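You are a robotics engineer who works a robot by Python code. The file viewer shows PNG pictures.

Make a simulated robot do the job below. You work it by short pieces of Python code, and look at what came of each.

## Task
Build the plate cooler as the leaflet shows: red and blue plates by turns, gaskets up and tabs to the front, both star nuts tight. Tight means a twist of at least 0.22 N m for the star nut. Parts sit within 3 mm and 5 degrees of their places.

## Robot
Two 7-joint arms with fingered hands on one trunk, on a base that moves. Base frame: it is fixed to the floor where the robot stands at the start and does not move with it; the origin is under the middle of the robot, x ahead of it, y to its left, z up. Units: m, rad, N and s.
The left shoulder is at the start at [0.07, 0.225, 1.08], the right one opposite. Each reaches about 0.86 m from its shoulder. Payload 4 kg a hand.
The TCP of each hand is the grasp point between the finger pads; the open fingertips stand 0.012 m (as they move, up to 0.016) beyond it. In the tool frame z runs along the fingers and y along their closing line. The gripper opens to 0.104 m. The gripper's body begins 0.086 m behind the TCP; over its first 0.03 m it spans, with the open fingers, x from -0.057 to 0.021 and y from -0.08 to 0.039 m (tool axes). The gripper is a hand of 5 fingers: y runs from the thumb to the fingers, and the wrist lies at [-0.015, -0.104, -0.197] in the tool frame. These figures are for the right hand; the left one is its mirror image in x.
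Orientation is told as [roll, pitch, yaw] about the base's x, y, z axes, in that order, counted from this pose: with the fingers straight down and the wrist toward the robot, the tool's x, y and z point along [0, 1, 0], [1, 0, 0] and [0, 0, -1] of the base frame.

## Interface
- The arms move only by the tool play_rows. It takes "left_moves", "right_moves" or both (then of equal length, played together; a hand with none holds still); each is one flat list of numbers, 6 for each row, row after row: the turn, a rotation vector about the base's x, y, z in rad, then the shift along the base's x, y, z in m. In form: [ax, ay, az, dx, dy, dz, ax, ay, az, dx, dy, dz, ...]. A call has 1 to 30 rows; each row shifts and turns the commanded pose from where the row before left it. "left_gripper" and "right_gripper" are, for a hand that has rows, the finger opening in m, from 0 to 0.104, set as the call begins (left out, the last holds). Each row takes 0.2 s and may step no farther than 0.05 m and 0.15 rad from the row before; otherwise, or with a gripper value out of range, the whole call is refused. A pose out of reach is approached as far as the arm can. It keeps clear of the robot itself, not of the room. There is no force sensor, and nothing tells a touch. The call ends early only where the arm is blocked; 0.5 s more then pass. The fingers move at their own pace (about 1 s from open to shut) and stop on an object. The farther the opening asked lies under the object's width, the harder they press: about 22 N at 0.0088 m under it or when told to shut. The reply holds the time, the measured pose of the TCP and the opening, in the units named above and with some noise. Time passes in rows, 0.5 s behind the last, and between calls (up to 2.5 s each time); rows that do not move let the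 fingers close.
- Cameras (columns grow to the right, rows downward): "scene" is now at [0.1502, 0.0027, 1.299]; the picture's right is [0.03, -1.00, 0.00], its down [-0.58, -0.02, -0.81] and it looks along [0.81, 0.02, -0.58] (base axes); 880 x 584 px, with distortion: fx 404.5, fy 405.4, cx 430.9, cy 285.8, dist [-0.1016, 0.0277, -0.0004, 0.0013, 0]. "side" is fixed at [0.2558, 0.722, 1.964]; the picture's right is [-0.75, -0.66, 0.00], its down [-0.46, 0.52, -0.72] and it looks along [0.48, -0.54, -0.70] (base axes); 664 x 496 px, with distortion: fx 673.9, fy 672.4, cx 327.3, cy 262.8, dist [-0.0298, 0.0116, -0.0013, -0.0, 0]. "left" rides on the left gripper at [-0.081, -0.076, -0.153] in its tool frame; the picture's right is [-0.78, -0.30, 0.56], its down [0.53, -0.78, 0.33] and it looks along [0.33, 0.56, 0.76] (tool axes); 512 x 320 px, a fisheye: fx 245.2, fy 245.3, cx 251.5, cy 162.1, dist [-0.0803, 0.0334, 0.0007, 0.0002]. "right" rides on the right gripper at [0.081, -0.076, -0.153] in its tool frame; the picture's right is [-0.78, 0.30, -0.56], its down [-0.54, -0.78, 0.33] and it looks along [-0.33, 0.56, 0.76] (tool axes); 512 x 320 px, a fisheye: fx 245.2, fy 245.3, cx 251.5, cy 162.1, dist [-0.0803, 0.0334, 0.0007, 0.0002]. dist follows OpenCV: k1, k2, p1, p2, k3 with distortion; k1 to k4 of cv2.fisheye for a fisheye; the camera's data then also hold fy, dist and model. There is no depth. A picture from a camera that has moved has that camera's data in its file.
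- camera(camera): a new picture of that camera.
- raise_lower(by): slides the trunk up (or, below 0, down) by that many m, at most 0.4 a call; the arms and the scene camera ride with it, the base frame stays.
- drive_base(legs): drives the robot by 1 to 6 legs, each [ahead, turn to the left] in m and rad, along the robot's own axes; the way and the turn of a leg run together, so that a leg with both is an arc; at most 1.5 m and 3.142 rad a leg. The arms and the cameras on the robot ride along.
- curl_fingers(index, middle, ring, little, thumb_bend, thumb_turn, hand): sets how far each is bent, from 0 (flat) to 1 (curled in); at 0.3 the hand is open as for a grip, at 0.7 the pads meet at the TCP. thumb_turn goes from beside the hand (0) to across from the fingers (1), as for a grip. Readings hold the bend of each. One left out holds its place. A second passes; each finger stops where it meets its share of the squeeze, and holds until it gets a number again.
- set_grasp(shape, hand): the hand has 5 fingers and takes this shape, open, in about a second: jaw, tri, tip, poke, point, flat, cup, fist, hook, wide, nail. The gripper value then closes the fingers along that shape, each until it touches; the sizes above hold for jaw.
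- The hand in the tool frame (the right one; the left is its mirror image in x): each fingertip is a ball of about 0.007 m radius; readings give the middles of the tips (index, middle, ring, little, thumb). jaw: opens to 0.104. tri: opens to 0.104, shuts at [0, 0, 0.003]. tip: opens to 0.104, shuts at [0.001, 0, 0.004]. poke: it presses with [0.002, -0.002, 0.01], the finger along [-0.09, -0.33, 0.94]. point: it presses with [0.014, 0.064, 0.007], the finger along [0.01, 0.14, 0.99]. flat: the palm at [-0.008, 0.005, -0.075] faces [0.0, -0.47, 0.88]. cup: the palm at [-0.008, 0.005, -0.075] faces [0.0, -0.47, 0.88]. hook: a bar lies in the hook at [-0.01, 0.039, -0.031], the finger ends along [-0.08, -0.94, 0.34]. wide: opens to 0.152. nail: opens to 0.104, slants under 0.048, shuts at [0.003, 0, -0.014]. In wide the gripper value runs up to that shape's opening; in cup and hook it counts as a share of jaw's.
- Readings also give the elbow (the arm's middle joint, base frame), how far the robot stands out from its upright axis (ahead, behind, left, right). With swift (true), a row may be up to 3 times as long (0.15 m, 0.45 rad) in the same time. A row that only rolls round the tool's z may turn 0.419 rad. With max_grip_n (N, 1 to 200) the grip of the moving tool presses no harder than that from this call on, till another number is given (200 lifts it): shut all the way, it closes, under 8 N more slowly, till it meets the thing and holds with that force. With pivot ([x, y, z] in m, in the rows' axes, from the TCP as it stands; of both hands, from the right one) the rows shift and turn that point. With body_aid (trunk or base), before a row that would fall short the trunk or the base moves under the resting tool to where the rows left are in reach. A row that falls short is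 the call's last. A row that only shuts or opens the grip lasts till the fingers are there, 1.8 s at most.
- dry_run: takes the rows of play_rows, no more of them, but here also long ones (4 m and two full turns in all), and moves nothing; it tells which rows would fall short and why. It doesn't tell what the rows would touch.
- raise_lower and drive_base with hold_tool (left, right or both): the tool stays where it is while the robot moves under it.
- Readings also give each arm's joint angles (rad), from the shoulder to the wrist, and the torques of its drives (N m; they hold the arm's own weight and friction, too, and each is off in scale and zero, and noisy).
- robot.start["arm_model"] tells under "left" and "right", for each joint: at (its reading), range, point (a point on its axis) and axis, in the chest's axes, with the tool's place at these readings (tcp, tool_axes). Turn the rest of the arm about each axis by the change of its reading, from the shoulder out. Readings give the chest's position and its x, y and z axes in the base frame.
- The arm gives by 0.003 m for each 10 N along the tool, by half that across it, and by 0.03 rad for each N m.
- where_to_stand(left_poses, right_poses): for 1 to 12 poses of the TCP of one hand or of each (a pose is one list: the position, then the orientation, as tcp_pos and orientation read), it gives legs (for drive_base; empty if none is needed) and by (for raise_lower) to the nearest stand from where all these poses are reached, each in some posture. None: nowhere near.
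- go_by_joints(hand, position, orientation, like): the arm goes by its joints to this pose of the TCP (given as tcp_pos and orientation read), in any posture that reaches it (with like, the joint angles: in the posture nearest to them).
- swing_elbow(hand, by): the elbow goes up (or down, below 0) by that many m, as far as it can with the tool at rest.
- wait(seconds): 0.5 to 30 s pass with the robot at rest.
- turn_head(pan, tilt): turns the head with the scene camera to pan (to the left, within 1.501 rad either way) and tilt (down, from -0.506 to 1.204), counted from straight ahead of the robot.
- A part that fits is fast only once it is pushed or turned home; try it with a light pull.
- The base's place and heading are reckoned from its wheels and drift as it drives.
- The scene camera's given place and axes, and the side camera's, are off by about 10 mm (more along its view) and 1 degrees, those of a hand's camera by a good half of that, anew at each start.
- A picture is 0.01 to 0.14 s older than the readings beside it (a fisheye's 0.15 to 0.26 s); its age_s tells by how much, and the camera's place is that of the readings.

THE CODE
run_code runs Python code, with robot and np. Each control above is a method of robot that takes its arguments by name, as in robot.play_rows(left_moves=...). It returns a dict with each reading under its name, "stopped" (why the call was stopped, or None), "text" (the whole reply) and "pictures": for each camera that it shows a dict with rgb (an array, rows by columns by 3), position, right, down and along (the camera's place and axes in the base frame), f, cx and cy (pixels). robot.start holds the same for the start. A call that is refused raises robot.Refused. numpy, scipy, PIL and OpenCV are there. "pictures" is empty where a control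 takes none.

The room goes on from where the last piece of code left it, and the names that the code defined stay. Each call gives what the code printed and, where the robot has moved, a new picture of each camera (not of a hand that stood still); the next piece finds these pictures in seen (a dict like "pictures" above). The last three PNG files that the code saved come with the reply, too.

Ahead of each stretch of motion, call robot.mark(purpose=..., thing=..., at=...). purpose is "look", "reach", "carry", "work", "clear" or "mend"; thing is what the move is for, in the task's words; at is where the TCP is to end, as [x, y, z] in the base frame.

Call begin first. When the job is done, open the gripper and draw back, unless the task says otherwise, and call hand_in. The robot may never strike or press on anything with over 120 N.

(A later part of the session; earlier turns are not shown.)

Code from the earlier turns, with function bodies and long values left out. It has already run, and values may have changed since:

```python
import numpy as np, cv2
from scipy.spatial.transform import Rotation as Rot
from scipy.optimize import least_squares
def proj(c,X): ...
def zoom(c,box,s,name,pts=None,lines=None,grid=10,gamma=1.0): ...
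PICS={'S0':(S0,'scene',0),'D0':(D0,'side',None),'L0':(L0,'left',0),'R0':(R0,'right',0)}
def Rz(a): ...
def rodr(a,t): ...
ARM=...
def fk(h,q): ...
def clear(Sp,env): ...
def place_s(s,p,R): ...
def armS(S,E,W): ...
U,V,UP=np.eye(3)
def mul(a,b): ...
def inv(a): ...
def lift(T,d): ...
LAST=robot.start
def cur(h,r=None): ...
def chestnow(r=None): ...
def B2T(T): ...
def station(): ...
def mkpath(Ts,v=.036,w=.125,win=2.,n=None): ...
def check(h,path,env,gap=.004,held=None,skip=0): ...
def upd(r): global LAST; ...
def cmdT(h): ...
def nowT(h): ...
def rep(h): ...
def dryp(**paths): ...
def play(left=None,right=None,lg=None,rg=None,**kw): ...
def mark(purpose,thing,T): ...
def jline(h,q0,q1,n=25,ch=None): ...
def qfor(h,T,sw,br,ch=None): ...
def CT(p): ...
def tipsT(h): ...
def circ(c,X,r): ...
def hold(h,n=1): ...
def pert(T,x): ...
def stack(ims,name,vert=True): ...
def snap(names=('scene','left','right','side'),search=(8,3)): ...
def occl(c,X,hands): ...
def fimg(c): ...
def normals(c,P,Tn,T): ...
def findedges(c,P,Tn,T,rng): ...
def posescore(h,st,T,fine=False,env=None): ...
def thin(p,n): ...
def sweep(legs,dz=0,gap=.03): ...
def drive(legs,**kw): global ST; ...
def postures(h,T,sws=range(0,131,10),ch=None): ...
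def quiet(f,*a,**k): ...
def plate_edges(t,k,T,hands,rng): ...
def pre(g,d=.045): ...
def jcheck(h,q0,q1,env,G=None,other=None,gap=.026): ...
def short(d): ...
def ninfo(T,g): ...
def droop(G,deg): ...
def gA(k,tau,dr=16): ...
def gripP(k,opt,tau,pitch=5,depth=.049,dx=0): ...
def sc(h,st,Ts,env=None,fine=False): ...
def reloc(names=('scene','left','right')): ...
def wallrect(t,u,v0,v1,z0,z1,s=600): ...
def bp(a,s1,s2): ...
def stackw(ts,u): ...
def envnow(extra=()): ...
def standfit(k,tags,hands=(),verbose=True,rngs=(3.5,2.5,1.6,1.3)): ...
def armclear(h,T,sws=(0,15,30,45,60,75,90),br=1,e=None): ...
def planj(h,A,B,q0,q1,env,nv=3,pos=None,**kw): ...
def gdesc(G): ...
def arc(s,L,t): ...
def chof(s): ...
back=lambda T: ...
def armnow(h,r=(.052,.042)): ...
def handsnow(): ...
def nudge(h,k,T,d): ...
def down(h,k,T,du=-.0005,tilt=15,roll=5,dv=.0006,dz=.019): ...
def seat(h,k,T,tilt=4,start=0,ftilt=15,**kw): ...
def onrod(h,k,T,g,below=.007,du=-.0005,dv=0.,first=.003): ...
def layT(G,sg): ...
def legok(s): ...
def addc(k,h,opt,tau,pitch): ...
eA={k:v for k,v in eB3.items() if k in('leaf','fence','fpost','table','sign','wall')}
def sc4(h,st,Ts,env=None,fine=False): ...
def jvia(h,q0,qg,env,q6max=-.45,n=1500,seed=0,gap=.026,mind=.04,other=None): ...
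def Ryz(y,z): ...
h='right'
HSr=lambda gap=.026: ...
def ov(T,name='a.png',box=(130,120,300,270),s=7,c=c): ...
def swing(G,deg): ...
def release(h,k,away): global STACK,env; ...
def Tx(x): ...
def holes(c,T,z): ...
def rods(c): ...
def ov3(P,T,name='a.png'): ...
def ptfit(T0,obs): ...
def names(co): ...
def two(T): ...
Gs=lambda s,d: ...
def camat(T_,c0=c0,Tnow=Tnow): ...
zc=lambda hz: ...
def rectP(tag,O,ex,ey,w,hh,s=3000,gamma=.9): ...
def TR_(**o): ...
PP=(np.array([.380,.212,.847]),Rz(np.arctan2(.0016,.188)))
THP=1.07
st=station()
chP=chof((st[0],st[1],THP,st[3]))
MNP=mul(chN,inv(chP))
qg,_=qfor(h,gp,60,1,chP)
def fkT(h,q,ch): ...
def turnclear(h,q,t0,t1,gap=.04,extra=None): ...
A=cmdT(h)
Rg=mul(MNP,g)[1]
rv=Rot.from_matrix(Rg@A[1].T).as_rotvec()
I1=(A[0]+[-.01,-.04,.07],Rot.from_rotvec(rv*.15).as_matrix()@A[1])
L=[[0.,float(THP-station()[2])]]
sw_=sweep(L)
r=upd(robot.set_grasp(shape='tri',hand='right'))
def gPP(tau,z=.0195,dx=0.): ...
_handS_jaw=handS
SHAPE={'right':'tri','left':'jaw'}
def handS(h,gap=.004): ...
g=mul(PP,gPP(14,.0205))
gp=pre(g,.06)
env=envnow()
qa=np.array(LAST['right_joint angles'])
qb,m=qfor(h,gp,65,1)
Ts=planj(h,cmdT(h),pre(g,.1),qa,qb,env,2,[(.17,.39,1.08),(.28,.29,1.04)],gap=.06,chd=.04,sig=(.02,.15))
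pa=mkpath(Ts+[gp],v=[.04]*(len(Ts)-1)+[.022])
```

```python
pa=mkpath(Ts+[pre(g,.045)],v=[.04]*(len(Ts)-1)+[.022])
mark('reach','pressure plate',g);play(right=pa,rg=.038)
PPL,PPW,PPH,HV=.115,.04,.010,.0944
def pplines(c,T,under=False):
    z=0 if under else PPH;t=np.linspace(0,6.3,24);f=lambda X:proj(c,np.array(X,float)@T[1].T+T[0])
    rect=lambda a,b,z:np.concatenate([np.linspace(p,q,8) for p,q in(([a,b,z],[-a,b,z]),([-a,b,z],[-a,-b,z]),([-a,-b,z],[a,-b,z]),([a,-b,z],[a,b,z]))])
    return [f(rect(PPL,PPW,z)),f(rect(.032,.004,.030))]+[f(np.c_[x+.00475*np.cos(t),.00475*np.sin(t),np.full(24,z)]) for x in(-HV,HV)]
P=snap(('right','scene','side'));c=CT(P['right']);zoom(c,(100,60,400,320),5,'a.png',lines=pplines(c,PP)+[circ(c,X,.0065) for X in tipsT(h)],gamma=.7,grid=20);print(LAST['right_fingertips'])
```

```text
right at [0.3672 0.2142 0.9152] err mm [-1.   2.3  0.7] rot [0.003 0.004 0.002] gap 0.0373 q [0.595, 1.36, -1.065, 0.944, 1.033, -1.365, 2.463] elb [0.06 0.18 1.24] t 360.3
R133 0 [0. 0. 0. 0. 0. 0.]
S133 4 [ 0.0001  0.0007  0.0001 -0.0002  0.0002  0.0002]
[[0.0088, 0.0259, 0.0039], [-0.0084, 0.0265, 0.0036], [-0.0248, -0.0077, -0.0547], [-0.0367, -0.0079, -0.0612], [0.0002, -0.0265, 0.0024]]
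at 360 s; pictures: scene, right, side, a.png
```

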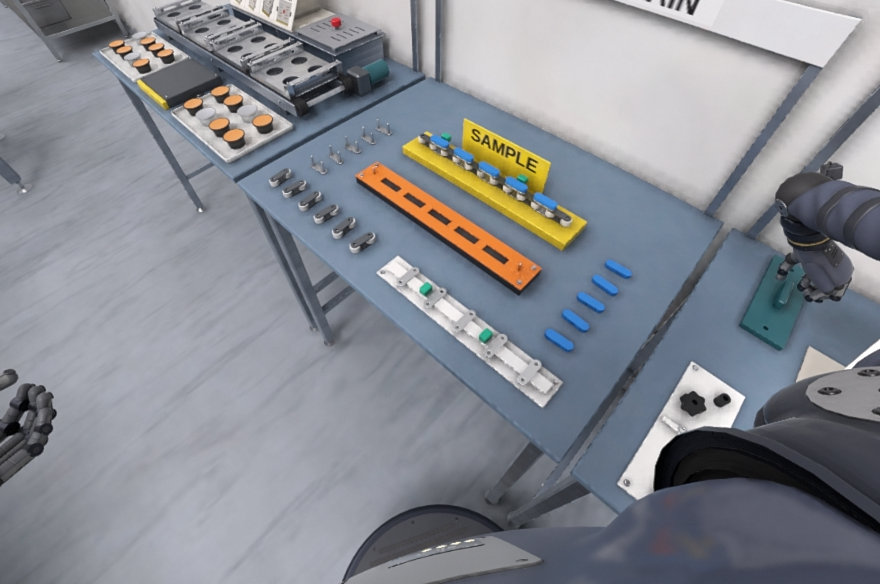

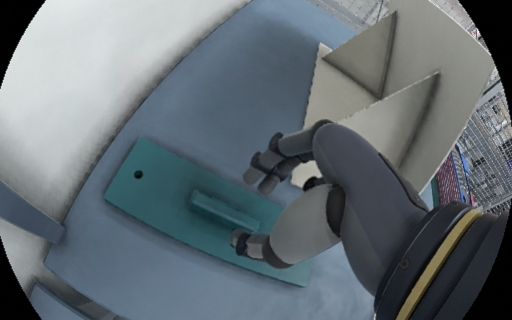

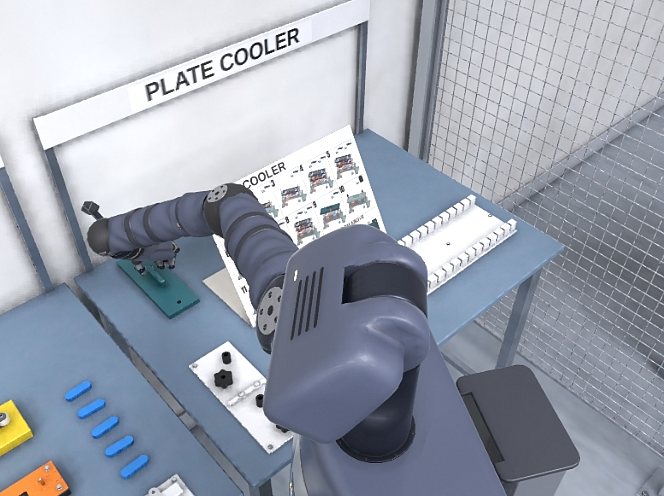

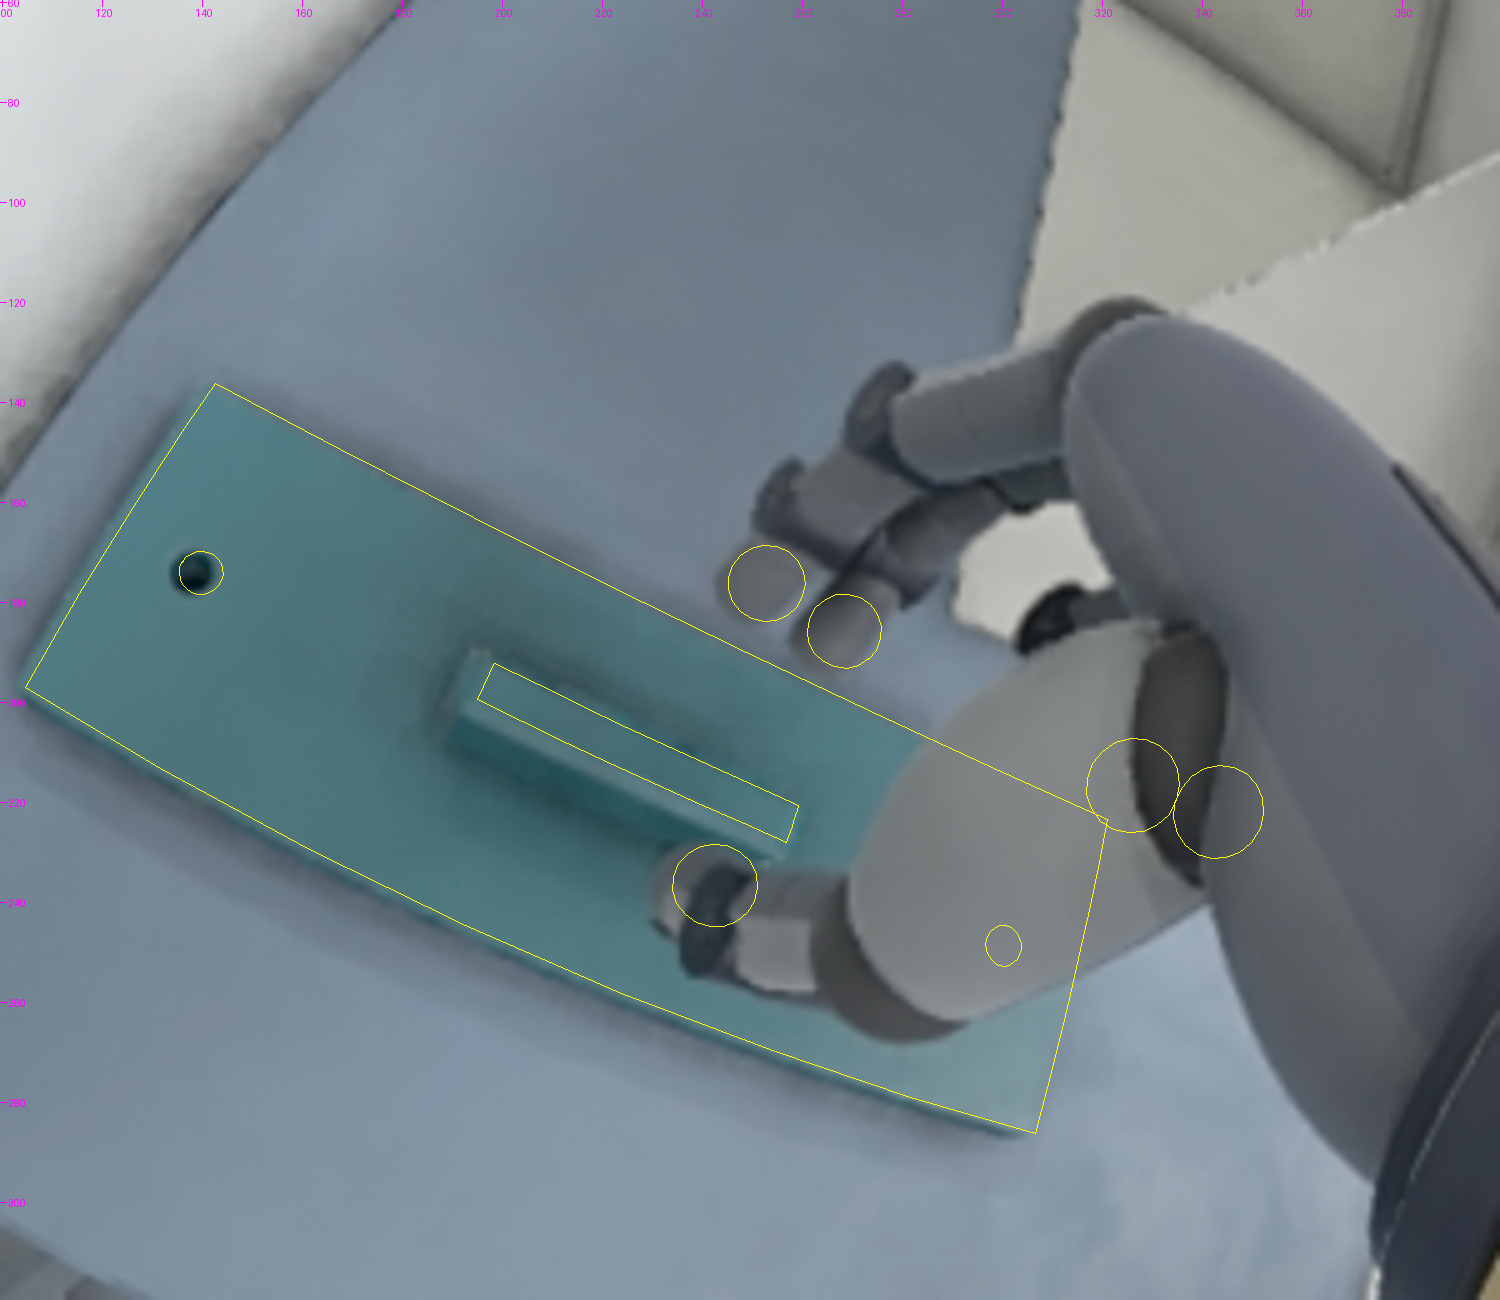

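```python
g2=lift(g,[.001,-.0012,0]);play(right=mkpath([cmdT(h),g2],v=.018,win=1.5))
r=play(right=hold(h),rg=0.);print(r['right_fingertips'])
P=quiet(snap,('right','scene','side'));PG=P;c=CT(P['right']);zoom(c,(100,60,400,320),5,'a.png',lines=pplines(c,PP)+[circ(c,X,.0065) for X in tipsT(h)],gamma=.7,grid=20)
print({k_:LAST[k_] for k_ in LAST if 'torq' in k_});TQ0=LAST.copy()
```

```text
right at [0.3789 0.2125 0.8713] err mm [-1.3  1.7  0.4] rot [0.001 0.004 0.002] gap 0.0373 q [0.611, 1.206, -1.063, 0.695, 0.99, -1.278, 2.382] elb [0.06 0.21 1.2 ] t 361.8
right at [0.3795 0.2125 0.8709] err mm [-0.7  1.7  0. ] rot [-0.001  0.003  0.004] gap 0.0116 q [0.611, 1.208, -1.063, 0.696, 0.99, -1.279, 2.382] elb [0.06 0.21 1.2 ] t 363.5
[[0.0088, 0.0123, 0.0038], [-0.0084, 0.0132, 0.0028], [-0.0252, -0.0058, -0.0571], [-0.0364, -0.0079, -0.0641], [-0.0001, -0.0114, 0.003]]
{'left_joint torques': [1.45, 7.61, 4.14, 4.57, 0.59, -1.02, 0.11], 'right_joint torques': [4.57, 10.38, 3.4, -0.01, -0.1, 0.04, 0.02]}
at 363 s; pictures: scene, right, side, a.png
```

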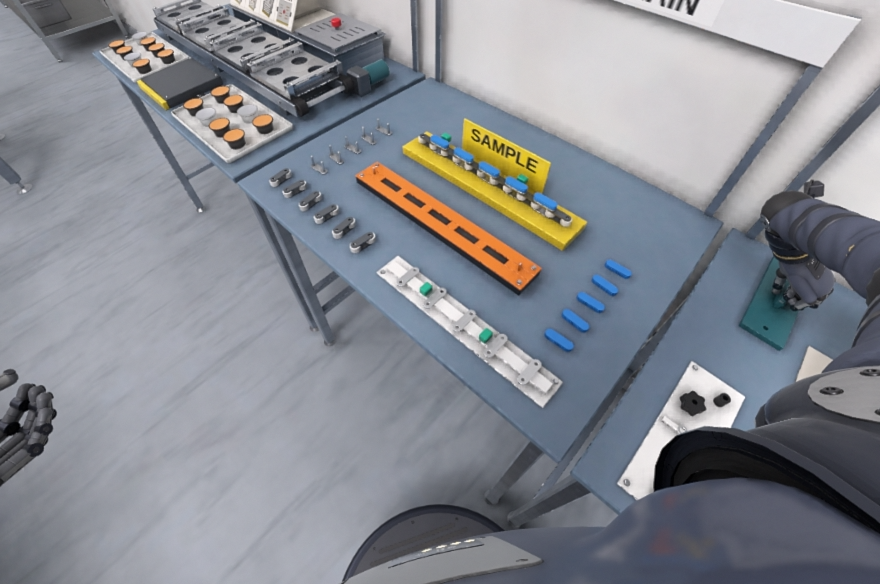

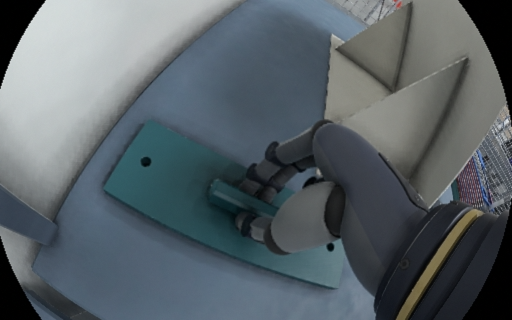

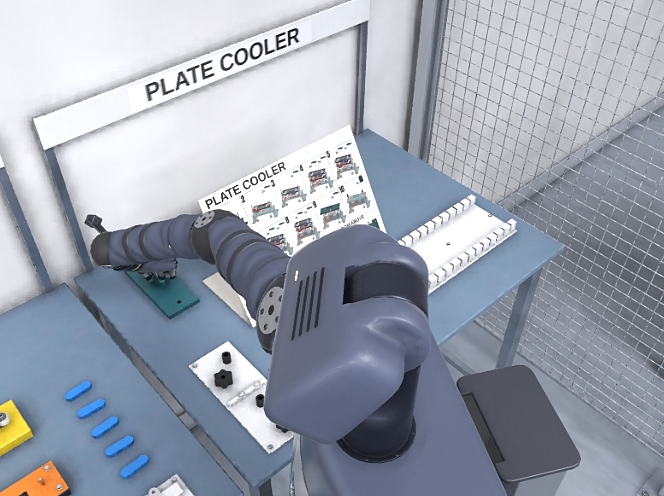

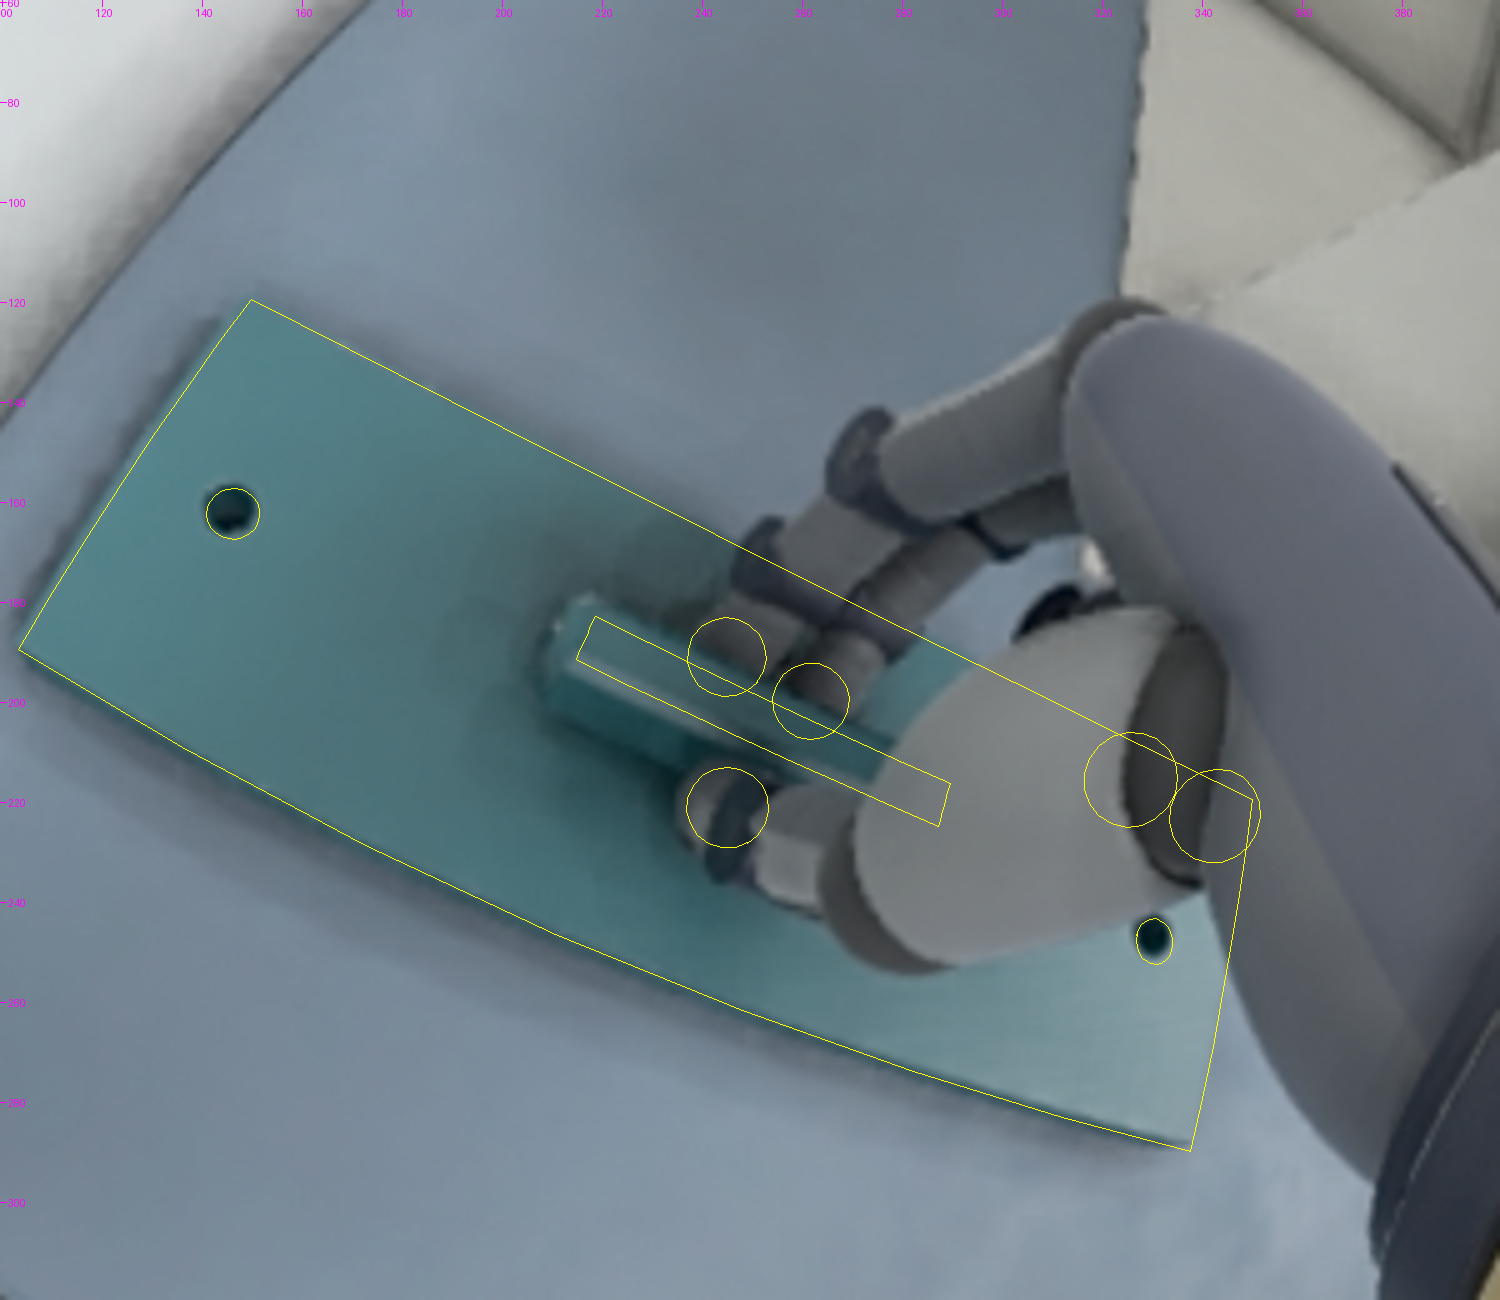

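```python
GP=mul(inv(PP),g);envP={k_:v for k_,v in envnow().items() if k_!='pp'};env=envP
PPS=np.array([(x,y,.005,.007) for x in np.linspace(-.11,.11,12) for y in(-.035,0,.035)])
def ppT(u,v,z,yaw,roll=0.): return np.array([u,v,z]),rodr(U,np.radians(roll))@Rz(np.radians(yaw))
def ppclear(path,G): return min(((*clear(place_s(PPS,*mul(T_,inv(G))),envP),i) for i,T_ in enumerate(path)),key=lambda x:x[0])
H0=mul(ppT(.19,.25,.985,45),GP);st=station()
for th in(1.088,.8,.5,.2,-.07):
    s=(st[0],st[1],th,st[3]);print(th,posescore(h,s,H0,False,eA)[1].round(2))
pc=mkpath([cmdT(h),lift(cmdT(h),[-.003,.002,.035]),mul(ppT(.31,.235,.94,15),GP),H0],v=[.01,.025,.03],w=.1);print(len(pc),check(h,pc,envP,.014,skip=3)[0],ppclear(pc[5:],GP),dryp(right=pc))
postures(h,H0,range(30,106,15));postures(h,H0,range(30,106,15),chof((st[0],st[1],-.07,st[3])))
```

```text
1.088 [0.2  0.2  0.22 0.26 0.31 0.28 0.35 0.35 0.35 0.35]
0.8 [0.16 0.14 0.14 0.16 0.2  0.26 0.33 0.42 0.44 0.44]
0.5 [0.2  0.17 0.15 0.16 0.18 0.23 0.29 0.36 0.45 0.55]
0.2 [0.32 0.27 0.25 0.24 0.26 0.29 0.33 0.4  0.47 0.56]
-0.07 [0.14 0.23 0.31 0.39 0.4  0.42 0.45 0.5  0.56 0.58]
16 (np.float64(0.0342), 'table', 4) (np.float64(0.02367902105513286), 'leaf', 6) every row is in reach
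30 [-0.49  0.57  0.88  2.17 -2.96  1.78 -1.7 ] | [ 0.19 -1.78  1.45] [-0.09  0.22] [-0.13  0.08  1.06]
45 [-0.71  0.71  0.87  2.17 -2.8   1.72 -1.46] | [ 0.34 -1.72  1.68] [0.06 0.28] [-0.11  0.04  1.12]
60 [ 2.18  2.29 -2.23  2.17 -2.67  1.63 -1.24] | [ 0.47 -1.63  1.9 ] [0.19 0.28] [-0.09  0.01  1.18]
75 [ 1.88  2.16 -2.12  2.17 -2.56  1.51 -1.04] | [ 0.58 -1.51  2.1 ] [0.3  0.34] [-0.07  0.01  1.24]
90 [ 1.48  2.06 -1.91  2.17 -2.47  1.37 -0.84] | [ 0.67 -1.37  2.3 ] [0.34 0.34] [-0.04  0.01  1.31]
105 [ 0.99  2.02 -1.61  2.17 -2.42  1.22 -0.65] | [ 0.73 -1.22  2.49] [0.34 0.34] [-0.02  0.04  1.37]
30 [ 0.82 -0.09 -0.64  1.26  2.97  1.61 -1.78] | [-0.17 -1.61  1.36] [-0.11  0.31] [-0.17  0.11  1.09]
45 [ 0.92  0.02 -0.85  1.26 -3.1   1.62 -1.62] | [ 0.04 -1.62  1.52] [-0.24  0.39] [-0.15  0.08  1.12]
60 [ 1.04  0.11 -1.07  1.26 -2.88  1.59 -1.47] | [ 0.26 -1.59  1.67] [-0.02  0.42] [-0.14  0.05  1.15]
75 [ 1.18  0.16 -1.3   1.26 -2.68  1.54 -1.32] | [ 0.47 -1.54  1.82] [0.19 0.47] [-0.12  0.03  1.19]
90 [ 1.33  0.18 -1.55  1.26 -2.48  1.45 -1.18] | [ 0.66 -1.45  1.96] [0.38 0.56] [-0.11  0.03  1.23]
105 [ 1.48  0.17 -1.79  1.26 -2.29  1.34 -1.07] | [ 0.85 -1.34  2.07] [0.57 0.57] [-0.1   0.03  1.27]
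at 363 s; pictures: scene, side
```

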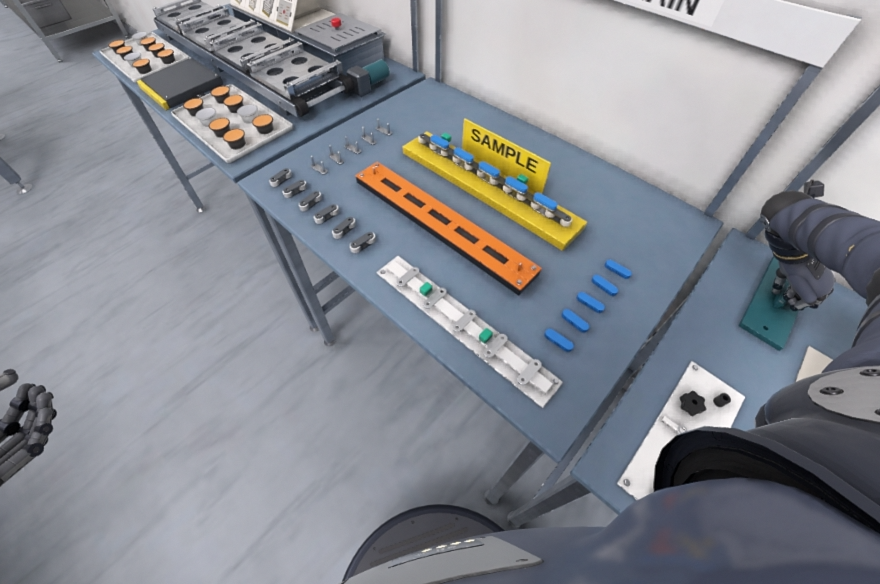

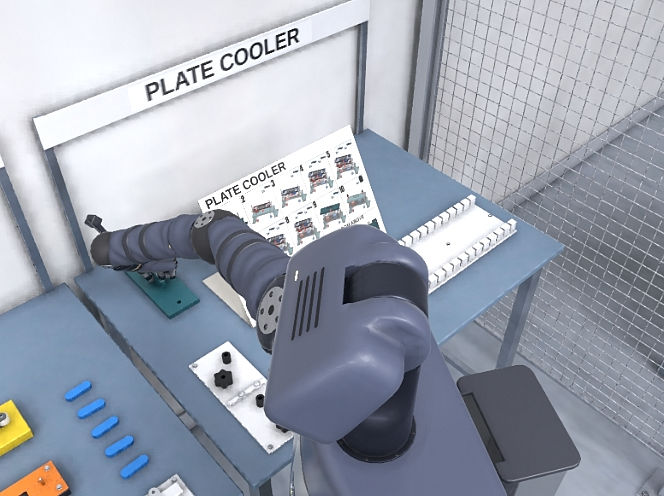

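```python
mark('carry','pressure plate',mul(ppT(0,0,.96,90),GP));A=cmdT(h);play(right=mkpath([A,lift(A,[-.003,.003,.03])],v=.009,win=1.5))
P=quiet(snap,('right',));c=CT(P['right']);Tp=mul(nowT(h),inv(mul(inv(PP),(TQ0 and B2T(cur(h,TQ0))))))
zoom(c,(100,60,400,320),5,'a.png',lines=pplines(c,Tp)+[circ(c,X,.0065) for X in tipsT(h)],gamma=.7,grid=20);print(LAST['right_joint torques'],LAST['right_fingertips'])
```

```text
right at [0.3767 0.2156 0.9002] err mm [-0.4  1.8 -0.7] rot [0.003 0.004 0.003] gap 0.0098 q [0.66, 1.306, -1.133, 0.845, 1.037, -1.333, 2.429] elb [0.07 0.19 1.23] t 365.5
[4.93, 14.9, 5.24, -1.84, -0.93, -0.63, 0.12] [[0.0095, 0.012, 0.0035], [-0.0084, 0.0116, 0.0039], [-0.0242, -0.004, -0.0663], [-0.0367, -0.0062, -0.0691], [-0.0001, -0.0114, 0.003]]
at 366 s; pictures: scene, right, side, a.png
```

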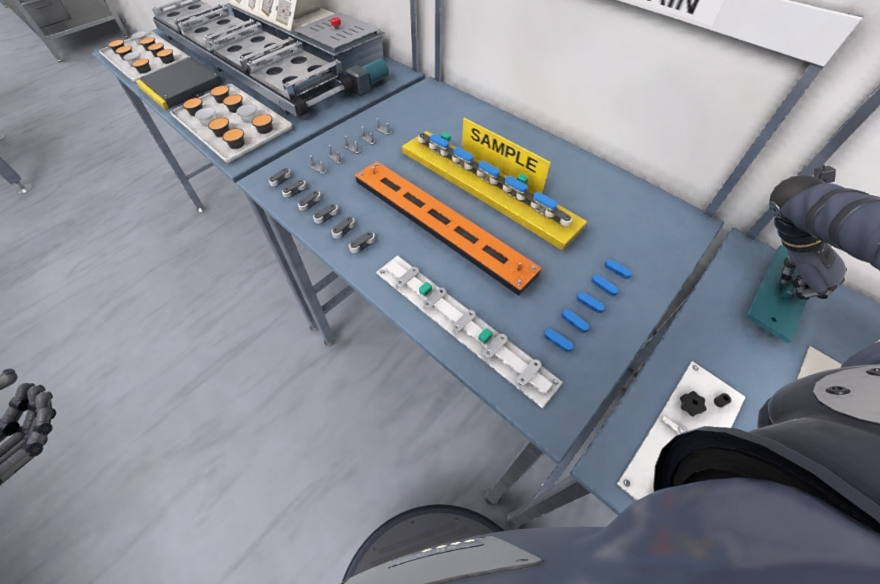

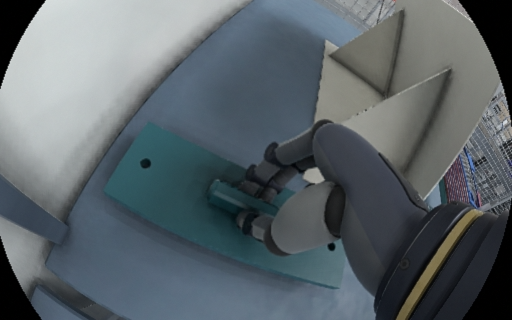

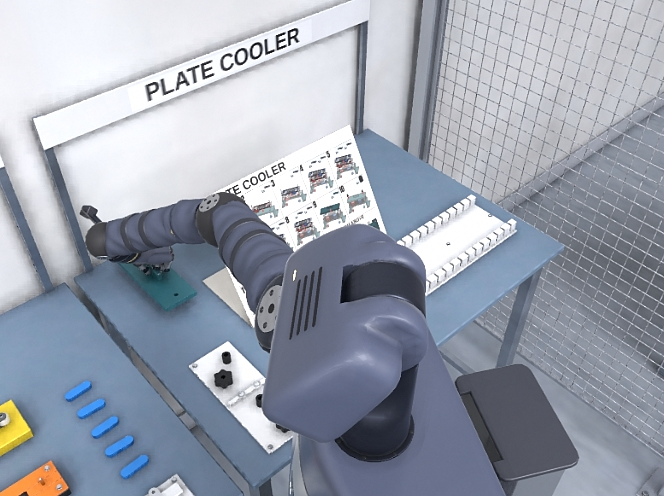

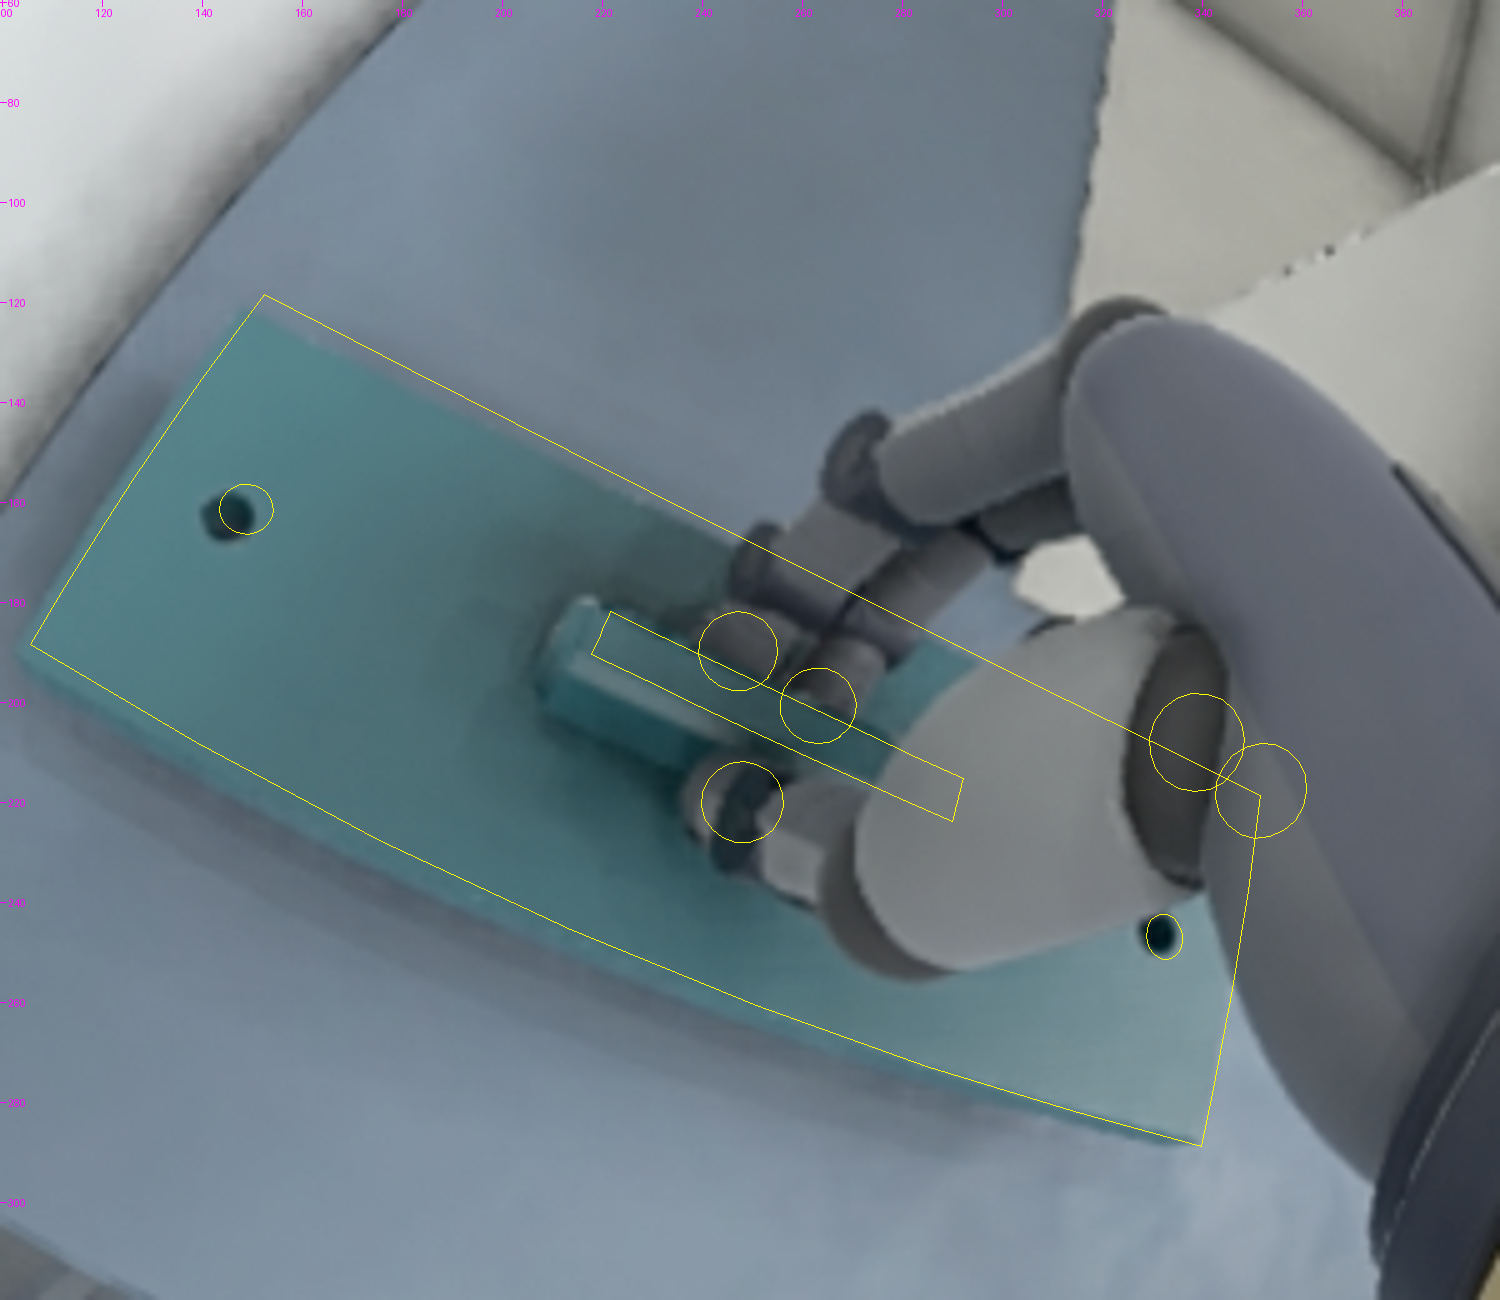

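```python
H0=mul(ppT(.19,.26,.985,45),GP)
pc=mkpath([cmdT(h),mul(ppT(.31,.25,.935,14),GP),H0],v=[.025,.03],w=.1);c1=ppclear(pc[2:],GP);d=dryp(right=pc);print(len(pc),check(h,pc,envP,.014)[0],c1,d);assert c1[0]>.025 and d.startswith('every')
play(right=pc)
r=drive([[0.,float(-.05-station()[2])]],hold_tool='right');print(r['stopped'],r['text'][-300:]);rep(h)
P=reloc(('scene',))
```

```text
13 (np.float64(0.0422), 'table', 1) (np.float64(0.03611455405591168), 'leaf', 6) every row is in reach
right at [0.1885 0.2622 1.0079] err mm [-0.9  2.8 -1. ] rot [ 0.001  0.    -0.002] gap 0.0098 q [0.532, 2.016, -1.283, 2.175, 0.768, -1.114, 2.662] elb [0.   0.08 1.42] t 368.3
None 1698]
trunk travel left (down, up): [-0.807, 0.133]
robot x, y, heading: [0.4147, 0.3776, -0.174]
stands out: [0.705, 0.27, 0.534, 0.328]
chest position: [0.4129, 0.3763, 1.3127]
chest axes: [[0.9857, -0.1683, -0.001], [0.1683, 0.9857, -0.0001], [0.001, -0.0001, 1.0]]
head pan, tilt: [-0.319, 0.949]
right at [0.1893 0.2717 1.0092] err mm [0. 0. 0.] rot [0. 0. 0.] gap 0.0097 q [1.107, 0.138, -1.19, 1.269, 0.361, -1.585, 1.775] elb [-0.12  0.06  1.17] t 377.9
base shift 35 [ 0.0007  0.0015 -0.0018 -0.0003  0.0003  0.0008]
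S136 35 marks; shift [ 0.0006  0.0014 -0.     -0.      0.      0.0007]
station [-0.4754  0.3206 -0.0373  1.3081] [ 0.0019  0.0012 -0.0097] [array([ 0.0003,  0.0003, -0.    ,  0.    ,  0.    ,  0.    ])]
at 378 s; pictures: scene, right, left, side
```

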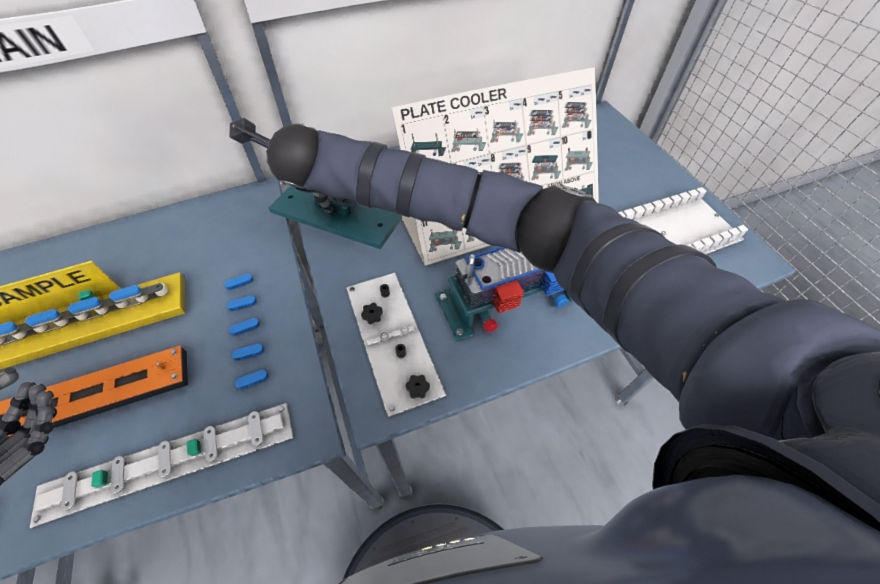

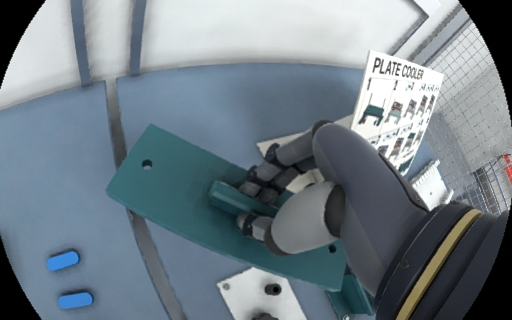

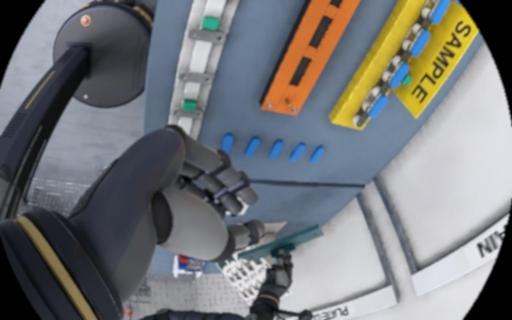

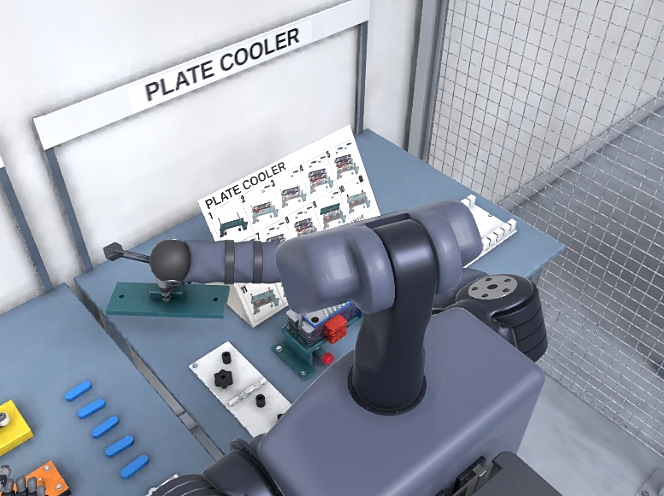

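```python
PD=dict(L=.115,W=.04,H=.010,HV=.0944,r=.00475)
def armsnow():
    ch=B2T(chestnow());o=[]
    for hh in ARM:
        _,_,Pj,_=fk(hh,LAST[hh+'_joint angles']);o.append(place_s(armS(Pj[1],Pj[3],Pj[5]),*ch))
    return o
def pp_model():
    E=[]  # (ax,ay,bz,hx,cx,cy, tx,ty, nx,ny): point=(ax*L+hx*HV+cx*r, ay*W+cy*r, bz*H)
    for bz in(1,0):
        for s in(1,-1):
            E+=[(a,s,bz,0,0,0,1,0,0,s) for a in np.linspace(-.96,.96,40)]+[(s,a,bz,0,0,0,0,1,s,0) for a in np.linspace(-.9,.9,16)]
    for s in(1,-1): E+=[(0,0,1,s,np.cos(t),np.sin(t),-np.sin(t),np.cos(t),0,0) for t in np.linspace(0,2*np.pi,16,endpoint=False)]
    return np.array(E,float)
PPE=pp_model()
def pp_pts(E,D): return np.c_[E[:,0]*D['L']+E[:,3]*D['HV']+E[:,4]*D['r'],E[:,1]*D['W']+E[:,5]*D['r'],E[:,2]*D['H']]
def pp_edges(t,T,hands,rng,idx=False):
    c=CT(t);c['_f']=fimg(PICS[t][0]);cp=T[1].T@(c['position']-T[0]);E=PPE;Pm=pp_pts(E,PD);Tn=np.c_[E[:,6:8],np.zeros(len(E))];X=Pm@T[1].T+T[0]
    facing=((cp[:2]-Pm[:,:2])*E[:,8:10]).sum(1)>0;hole=E[:,3]!=0
    Po=Pm.copy();Po[:,2]=PD['H']-Pm[:,2];uv,_,n=normals(c,Pm,Tn,T);sep=abs(((proj(c,Po@T[1].T+T[0])-uv)*n).sum(1))
    ok=np.where(E[:,2]==1,hole|~facing|(sep>3),facing)&(cp[2]>.02)
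    if t[0]=='L': ok&=~hole
    Hh,Ww=c['rgb'].shape[:2];ok&=~occl(c,X,hands)&(uv[:,0]>4)&(uv[:,1]>4)&(uv[:,0]<Ww-5)&(uv[:,1]<Hh-5)
    if ok.sum()<5: return None
    q,n,st=findedges(c,Pm[ok],Tn[ok],T,rng);w=np.clip((st-4)/16,0,1)*np.where(facing[ok]&(E[ok,2]==0)&(sep[ok]<3),.5,1)
    return [np.where(ok)[0] if idx else Pm[ok],q,n,w]
_plate_edges0=plate_edges
def plate_edges(t,k,T,hands,rng): return pp_edges(t,T,hands+armsnow(),rng) if k=='PP' else _plate_edges0(t,k,T,hands,rng)
def ppfit(T,tags,rngs=(4,3,2,1.5,1.3),dims=False):
    hands=handsnow()+armsnow()
    for rng in rngs:
        D=[(CT(t),pp_edges(t,T,hands,rng,True),t) for t in tags];D=[d for d in D if d[1]]
        def rs(x):
            p,R=pert(T,x[:6]);Dm={k_:PD[k_]+(x[6+i] if dims else 0) for i,k_ in enumerate(PD)};return [((proj(c,pp_pts(PPE[e[0]],Dm)@R.T+p)-e[1])*e[2]).sum(1) for c,e,t in D]
        s=least_squares(lambda x:np.r_[np.concatenate([r*d[1][3] for r,d in zip(rs(x),D)])/.3,x[:3]/.1,x[3:6]/.01,x[6:]/.001],np.zeros(11),loss='cauchy',f_scale=1.5 if rng<2 else 4,x_scale=.002);r=rs(s.x);T=pert(T,s.x[:6])
    print([(d[2],len(x),np.median(abs(x[d[1][3]>.3])).round(2) if (d[1][3]>.3).any() else None) for d,x in zip(D,r)],{k_:round(PD[k_]+s.x[6+i],4) for i,k_ in enumerate(PD)} if dims else '');return T
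def ppdesc(T): x,y=T[1][:,0],T[1][:,1];return T[0].round(4),'yaw %.2f end up %.2f side up %.2f'%(np.degrees(np.arctan2(x[1],x[0])),np.degrees(np.arcsin(x[2])),np.degrees(np.arcsin(y[2])))
def ppview(P,T,name='a.png'):
    ims=[]
    for nm,s,w,hh in(('scene',8,90,50),('right',5,144,95)):
        c=CT(P[nm]);u=proj(c,T[0])[0].astype(int)-(0 if nm=='scene' else np.array([5,0]));ims.append(zoom(c,(u[0]-w,u[1]-hh,u[0]+w,u[1]+hh),s,None,lines=pplines(c,T)+rods(c),gamma=.7,grid=20))
    stack(ims,name)
P=quiet(snap);T=ppfit(mul(nowT(h),inv(GP)),list(P.values()));print(ppdesc(T));T=ppfit(T,list(P.values()),(1.5,1.3),True);ppview(P,T)
```

```text
[('S137', 137, np.float64(0.17)), ('L137', 141, np.float64(0.28)), ('R137', 96, np.float64(0.15)), ('D137', 155, np.float64(0.19))] 
(array([0.188 , 0.2722, 0.9825]), 'yaw 44.80 end up -1.78 side up 1.24')
[('S137', 135, np.float64(0.12)), ('L137', 142, np.float64(0.26)), ('R137', 98, np.float64(0.16)), ('D137', 155, np.float64(0.17))] {'L': np.float64(0.1148), 'W': np.float64(0.04), 'H': np.float64(0.0106), 'HV': np.float64(0.094), 'r': np.float64(0.0044)}
at 378 s; pictures: a.png
```

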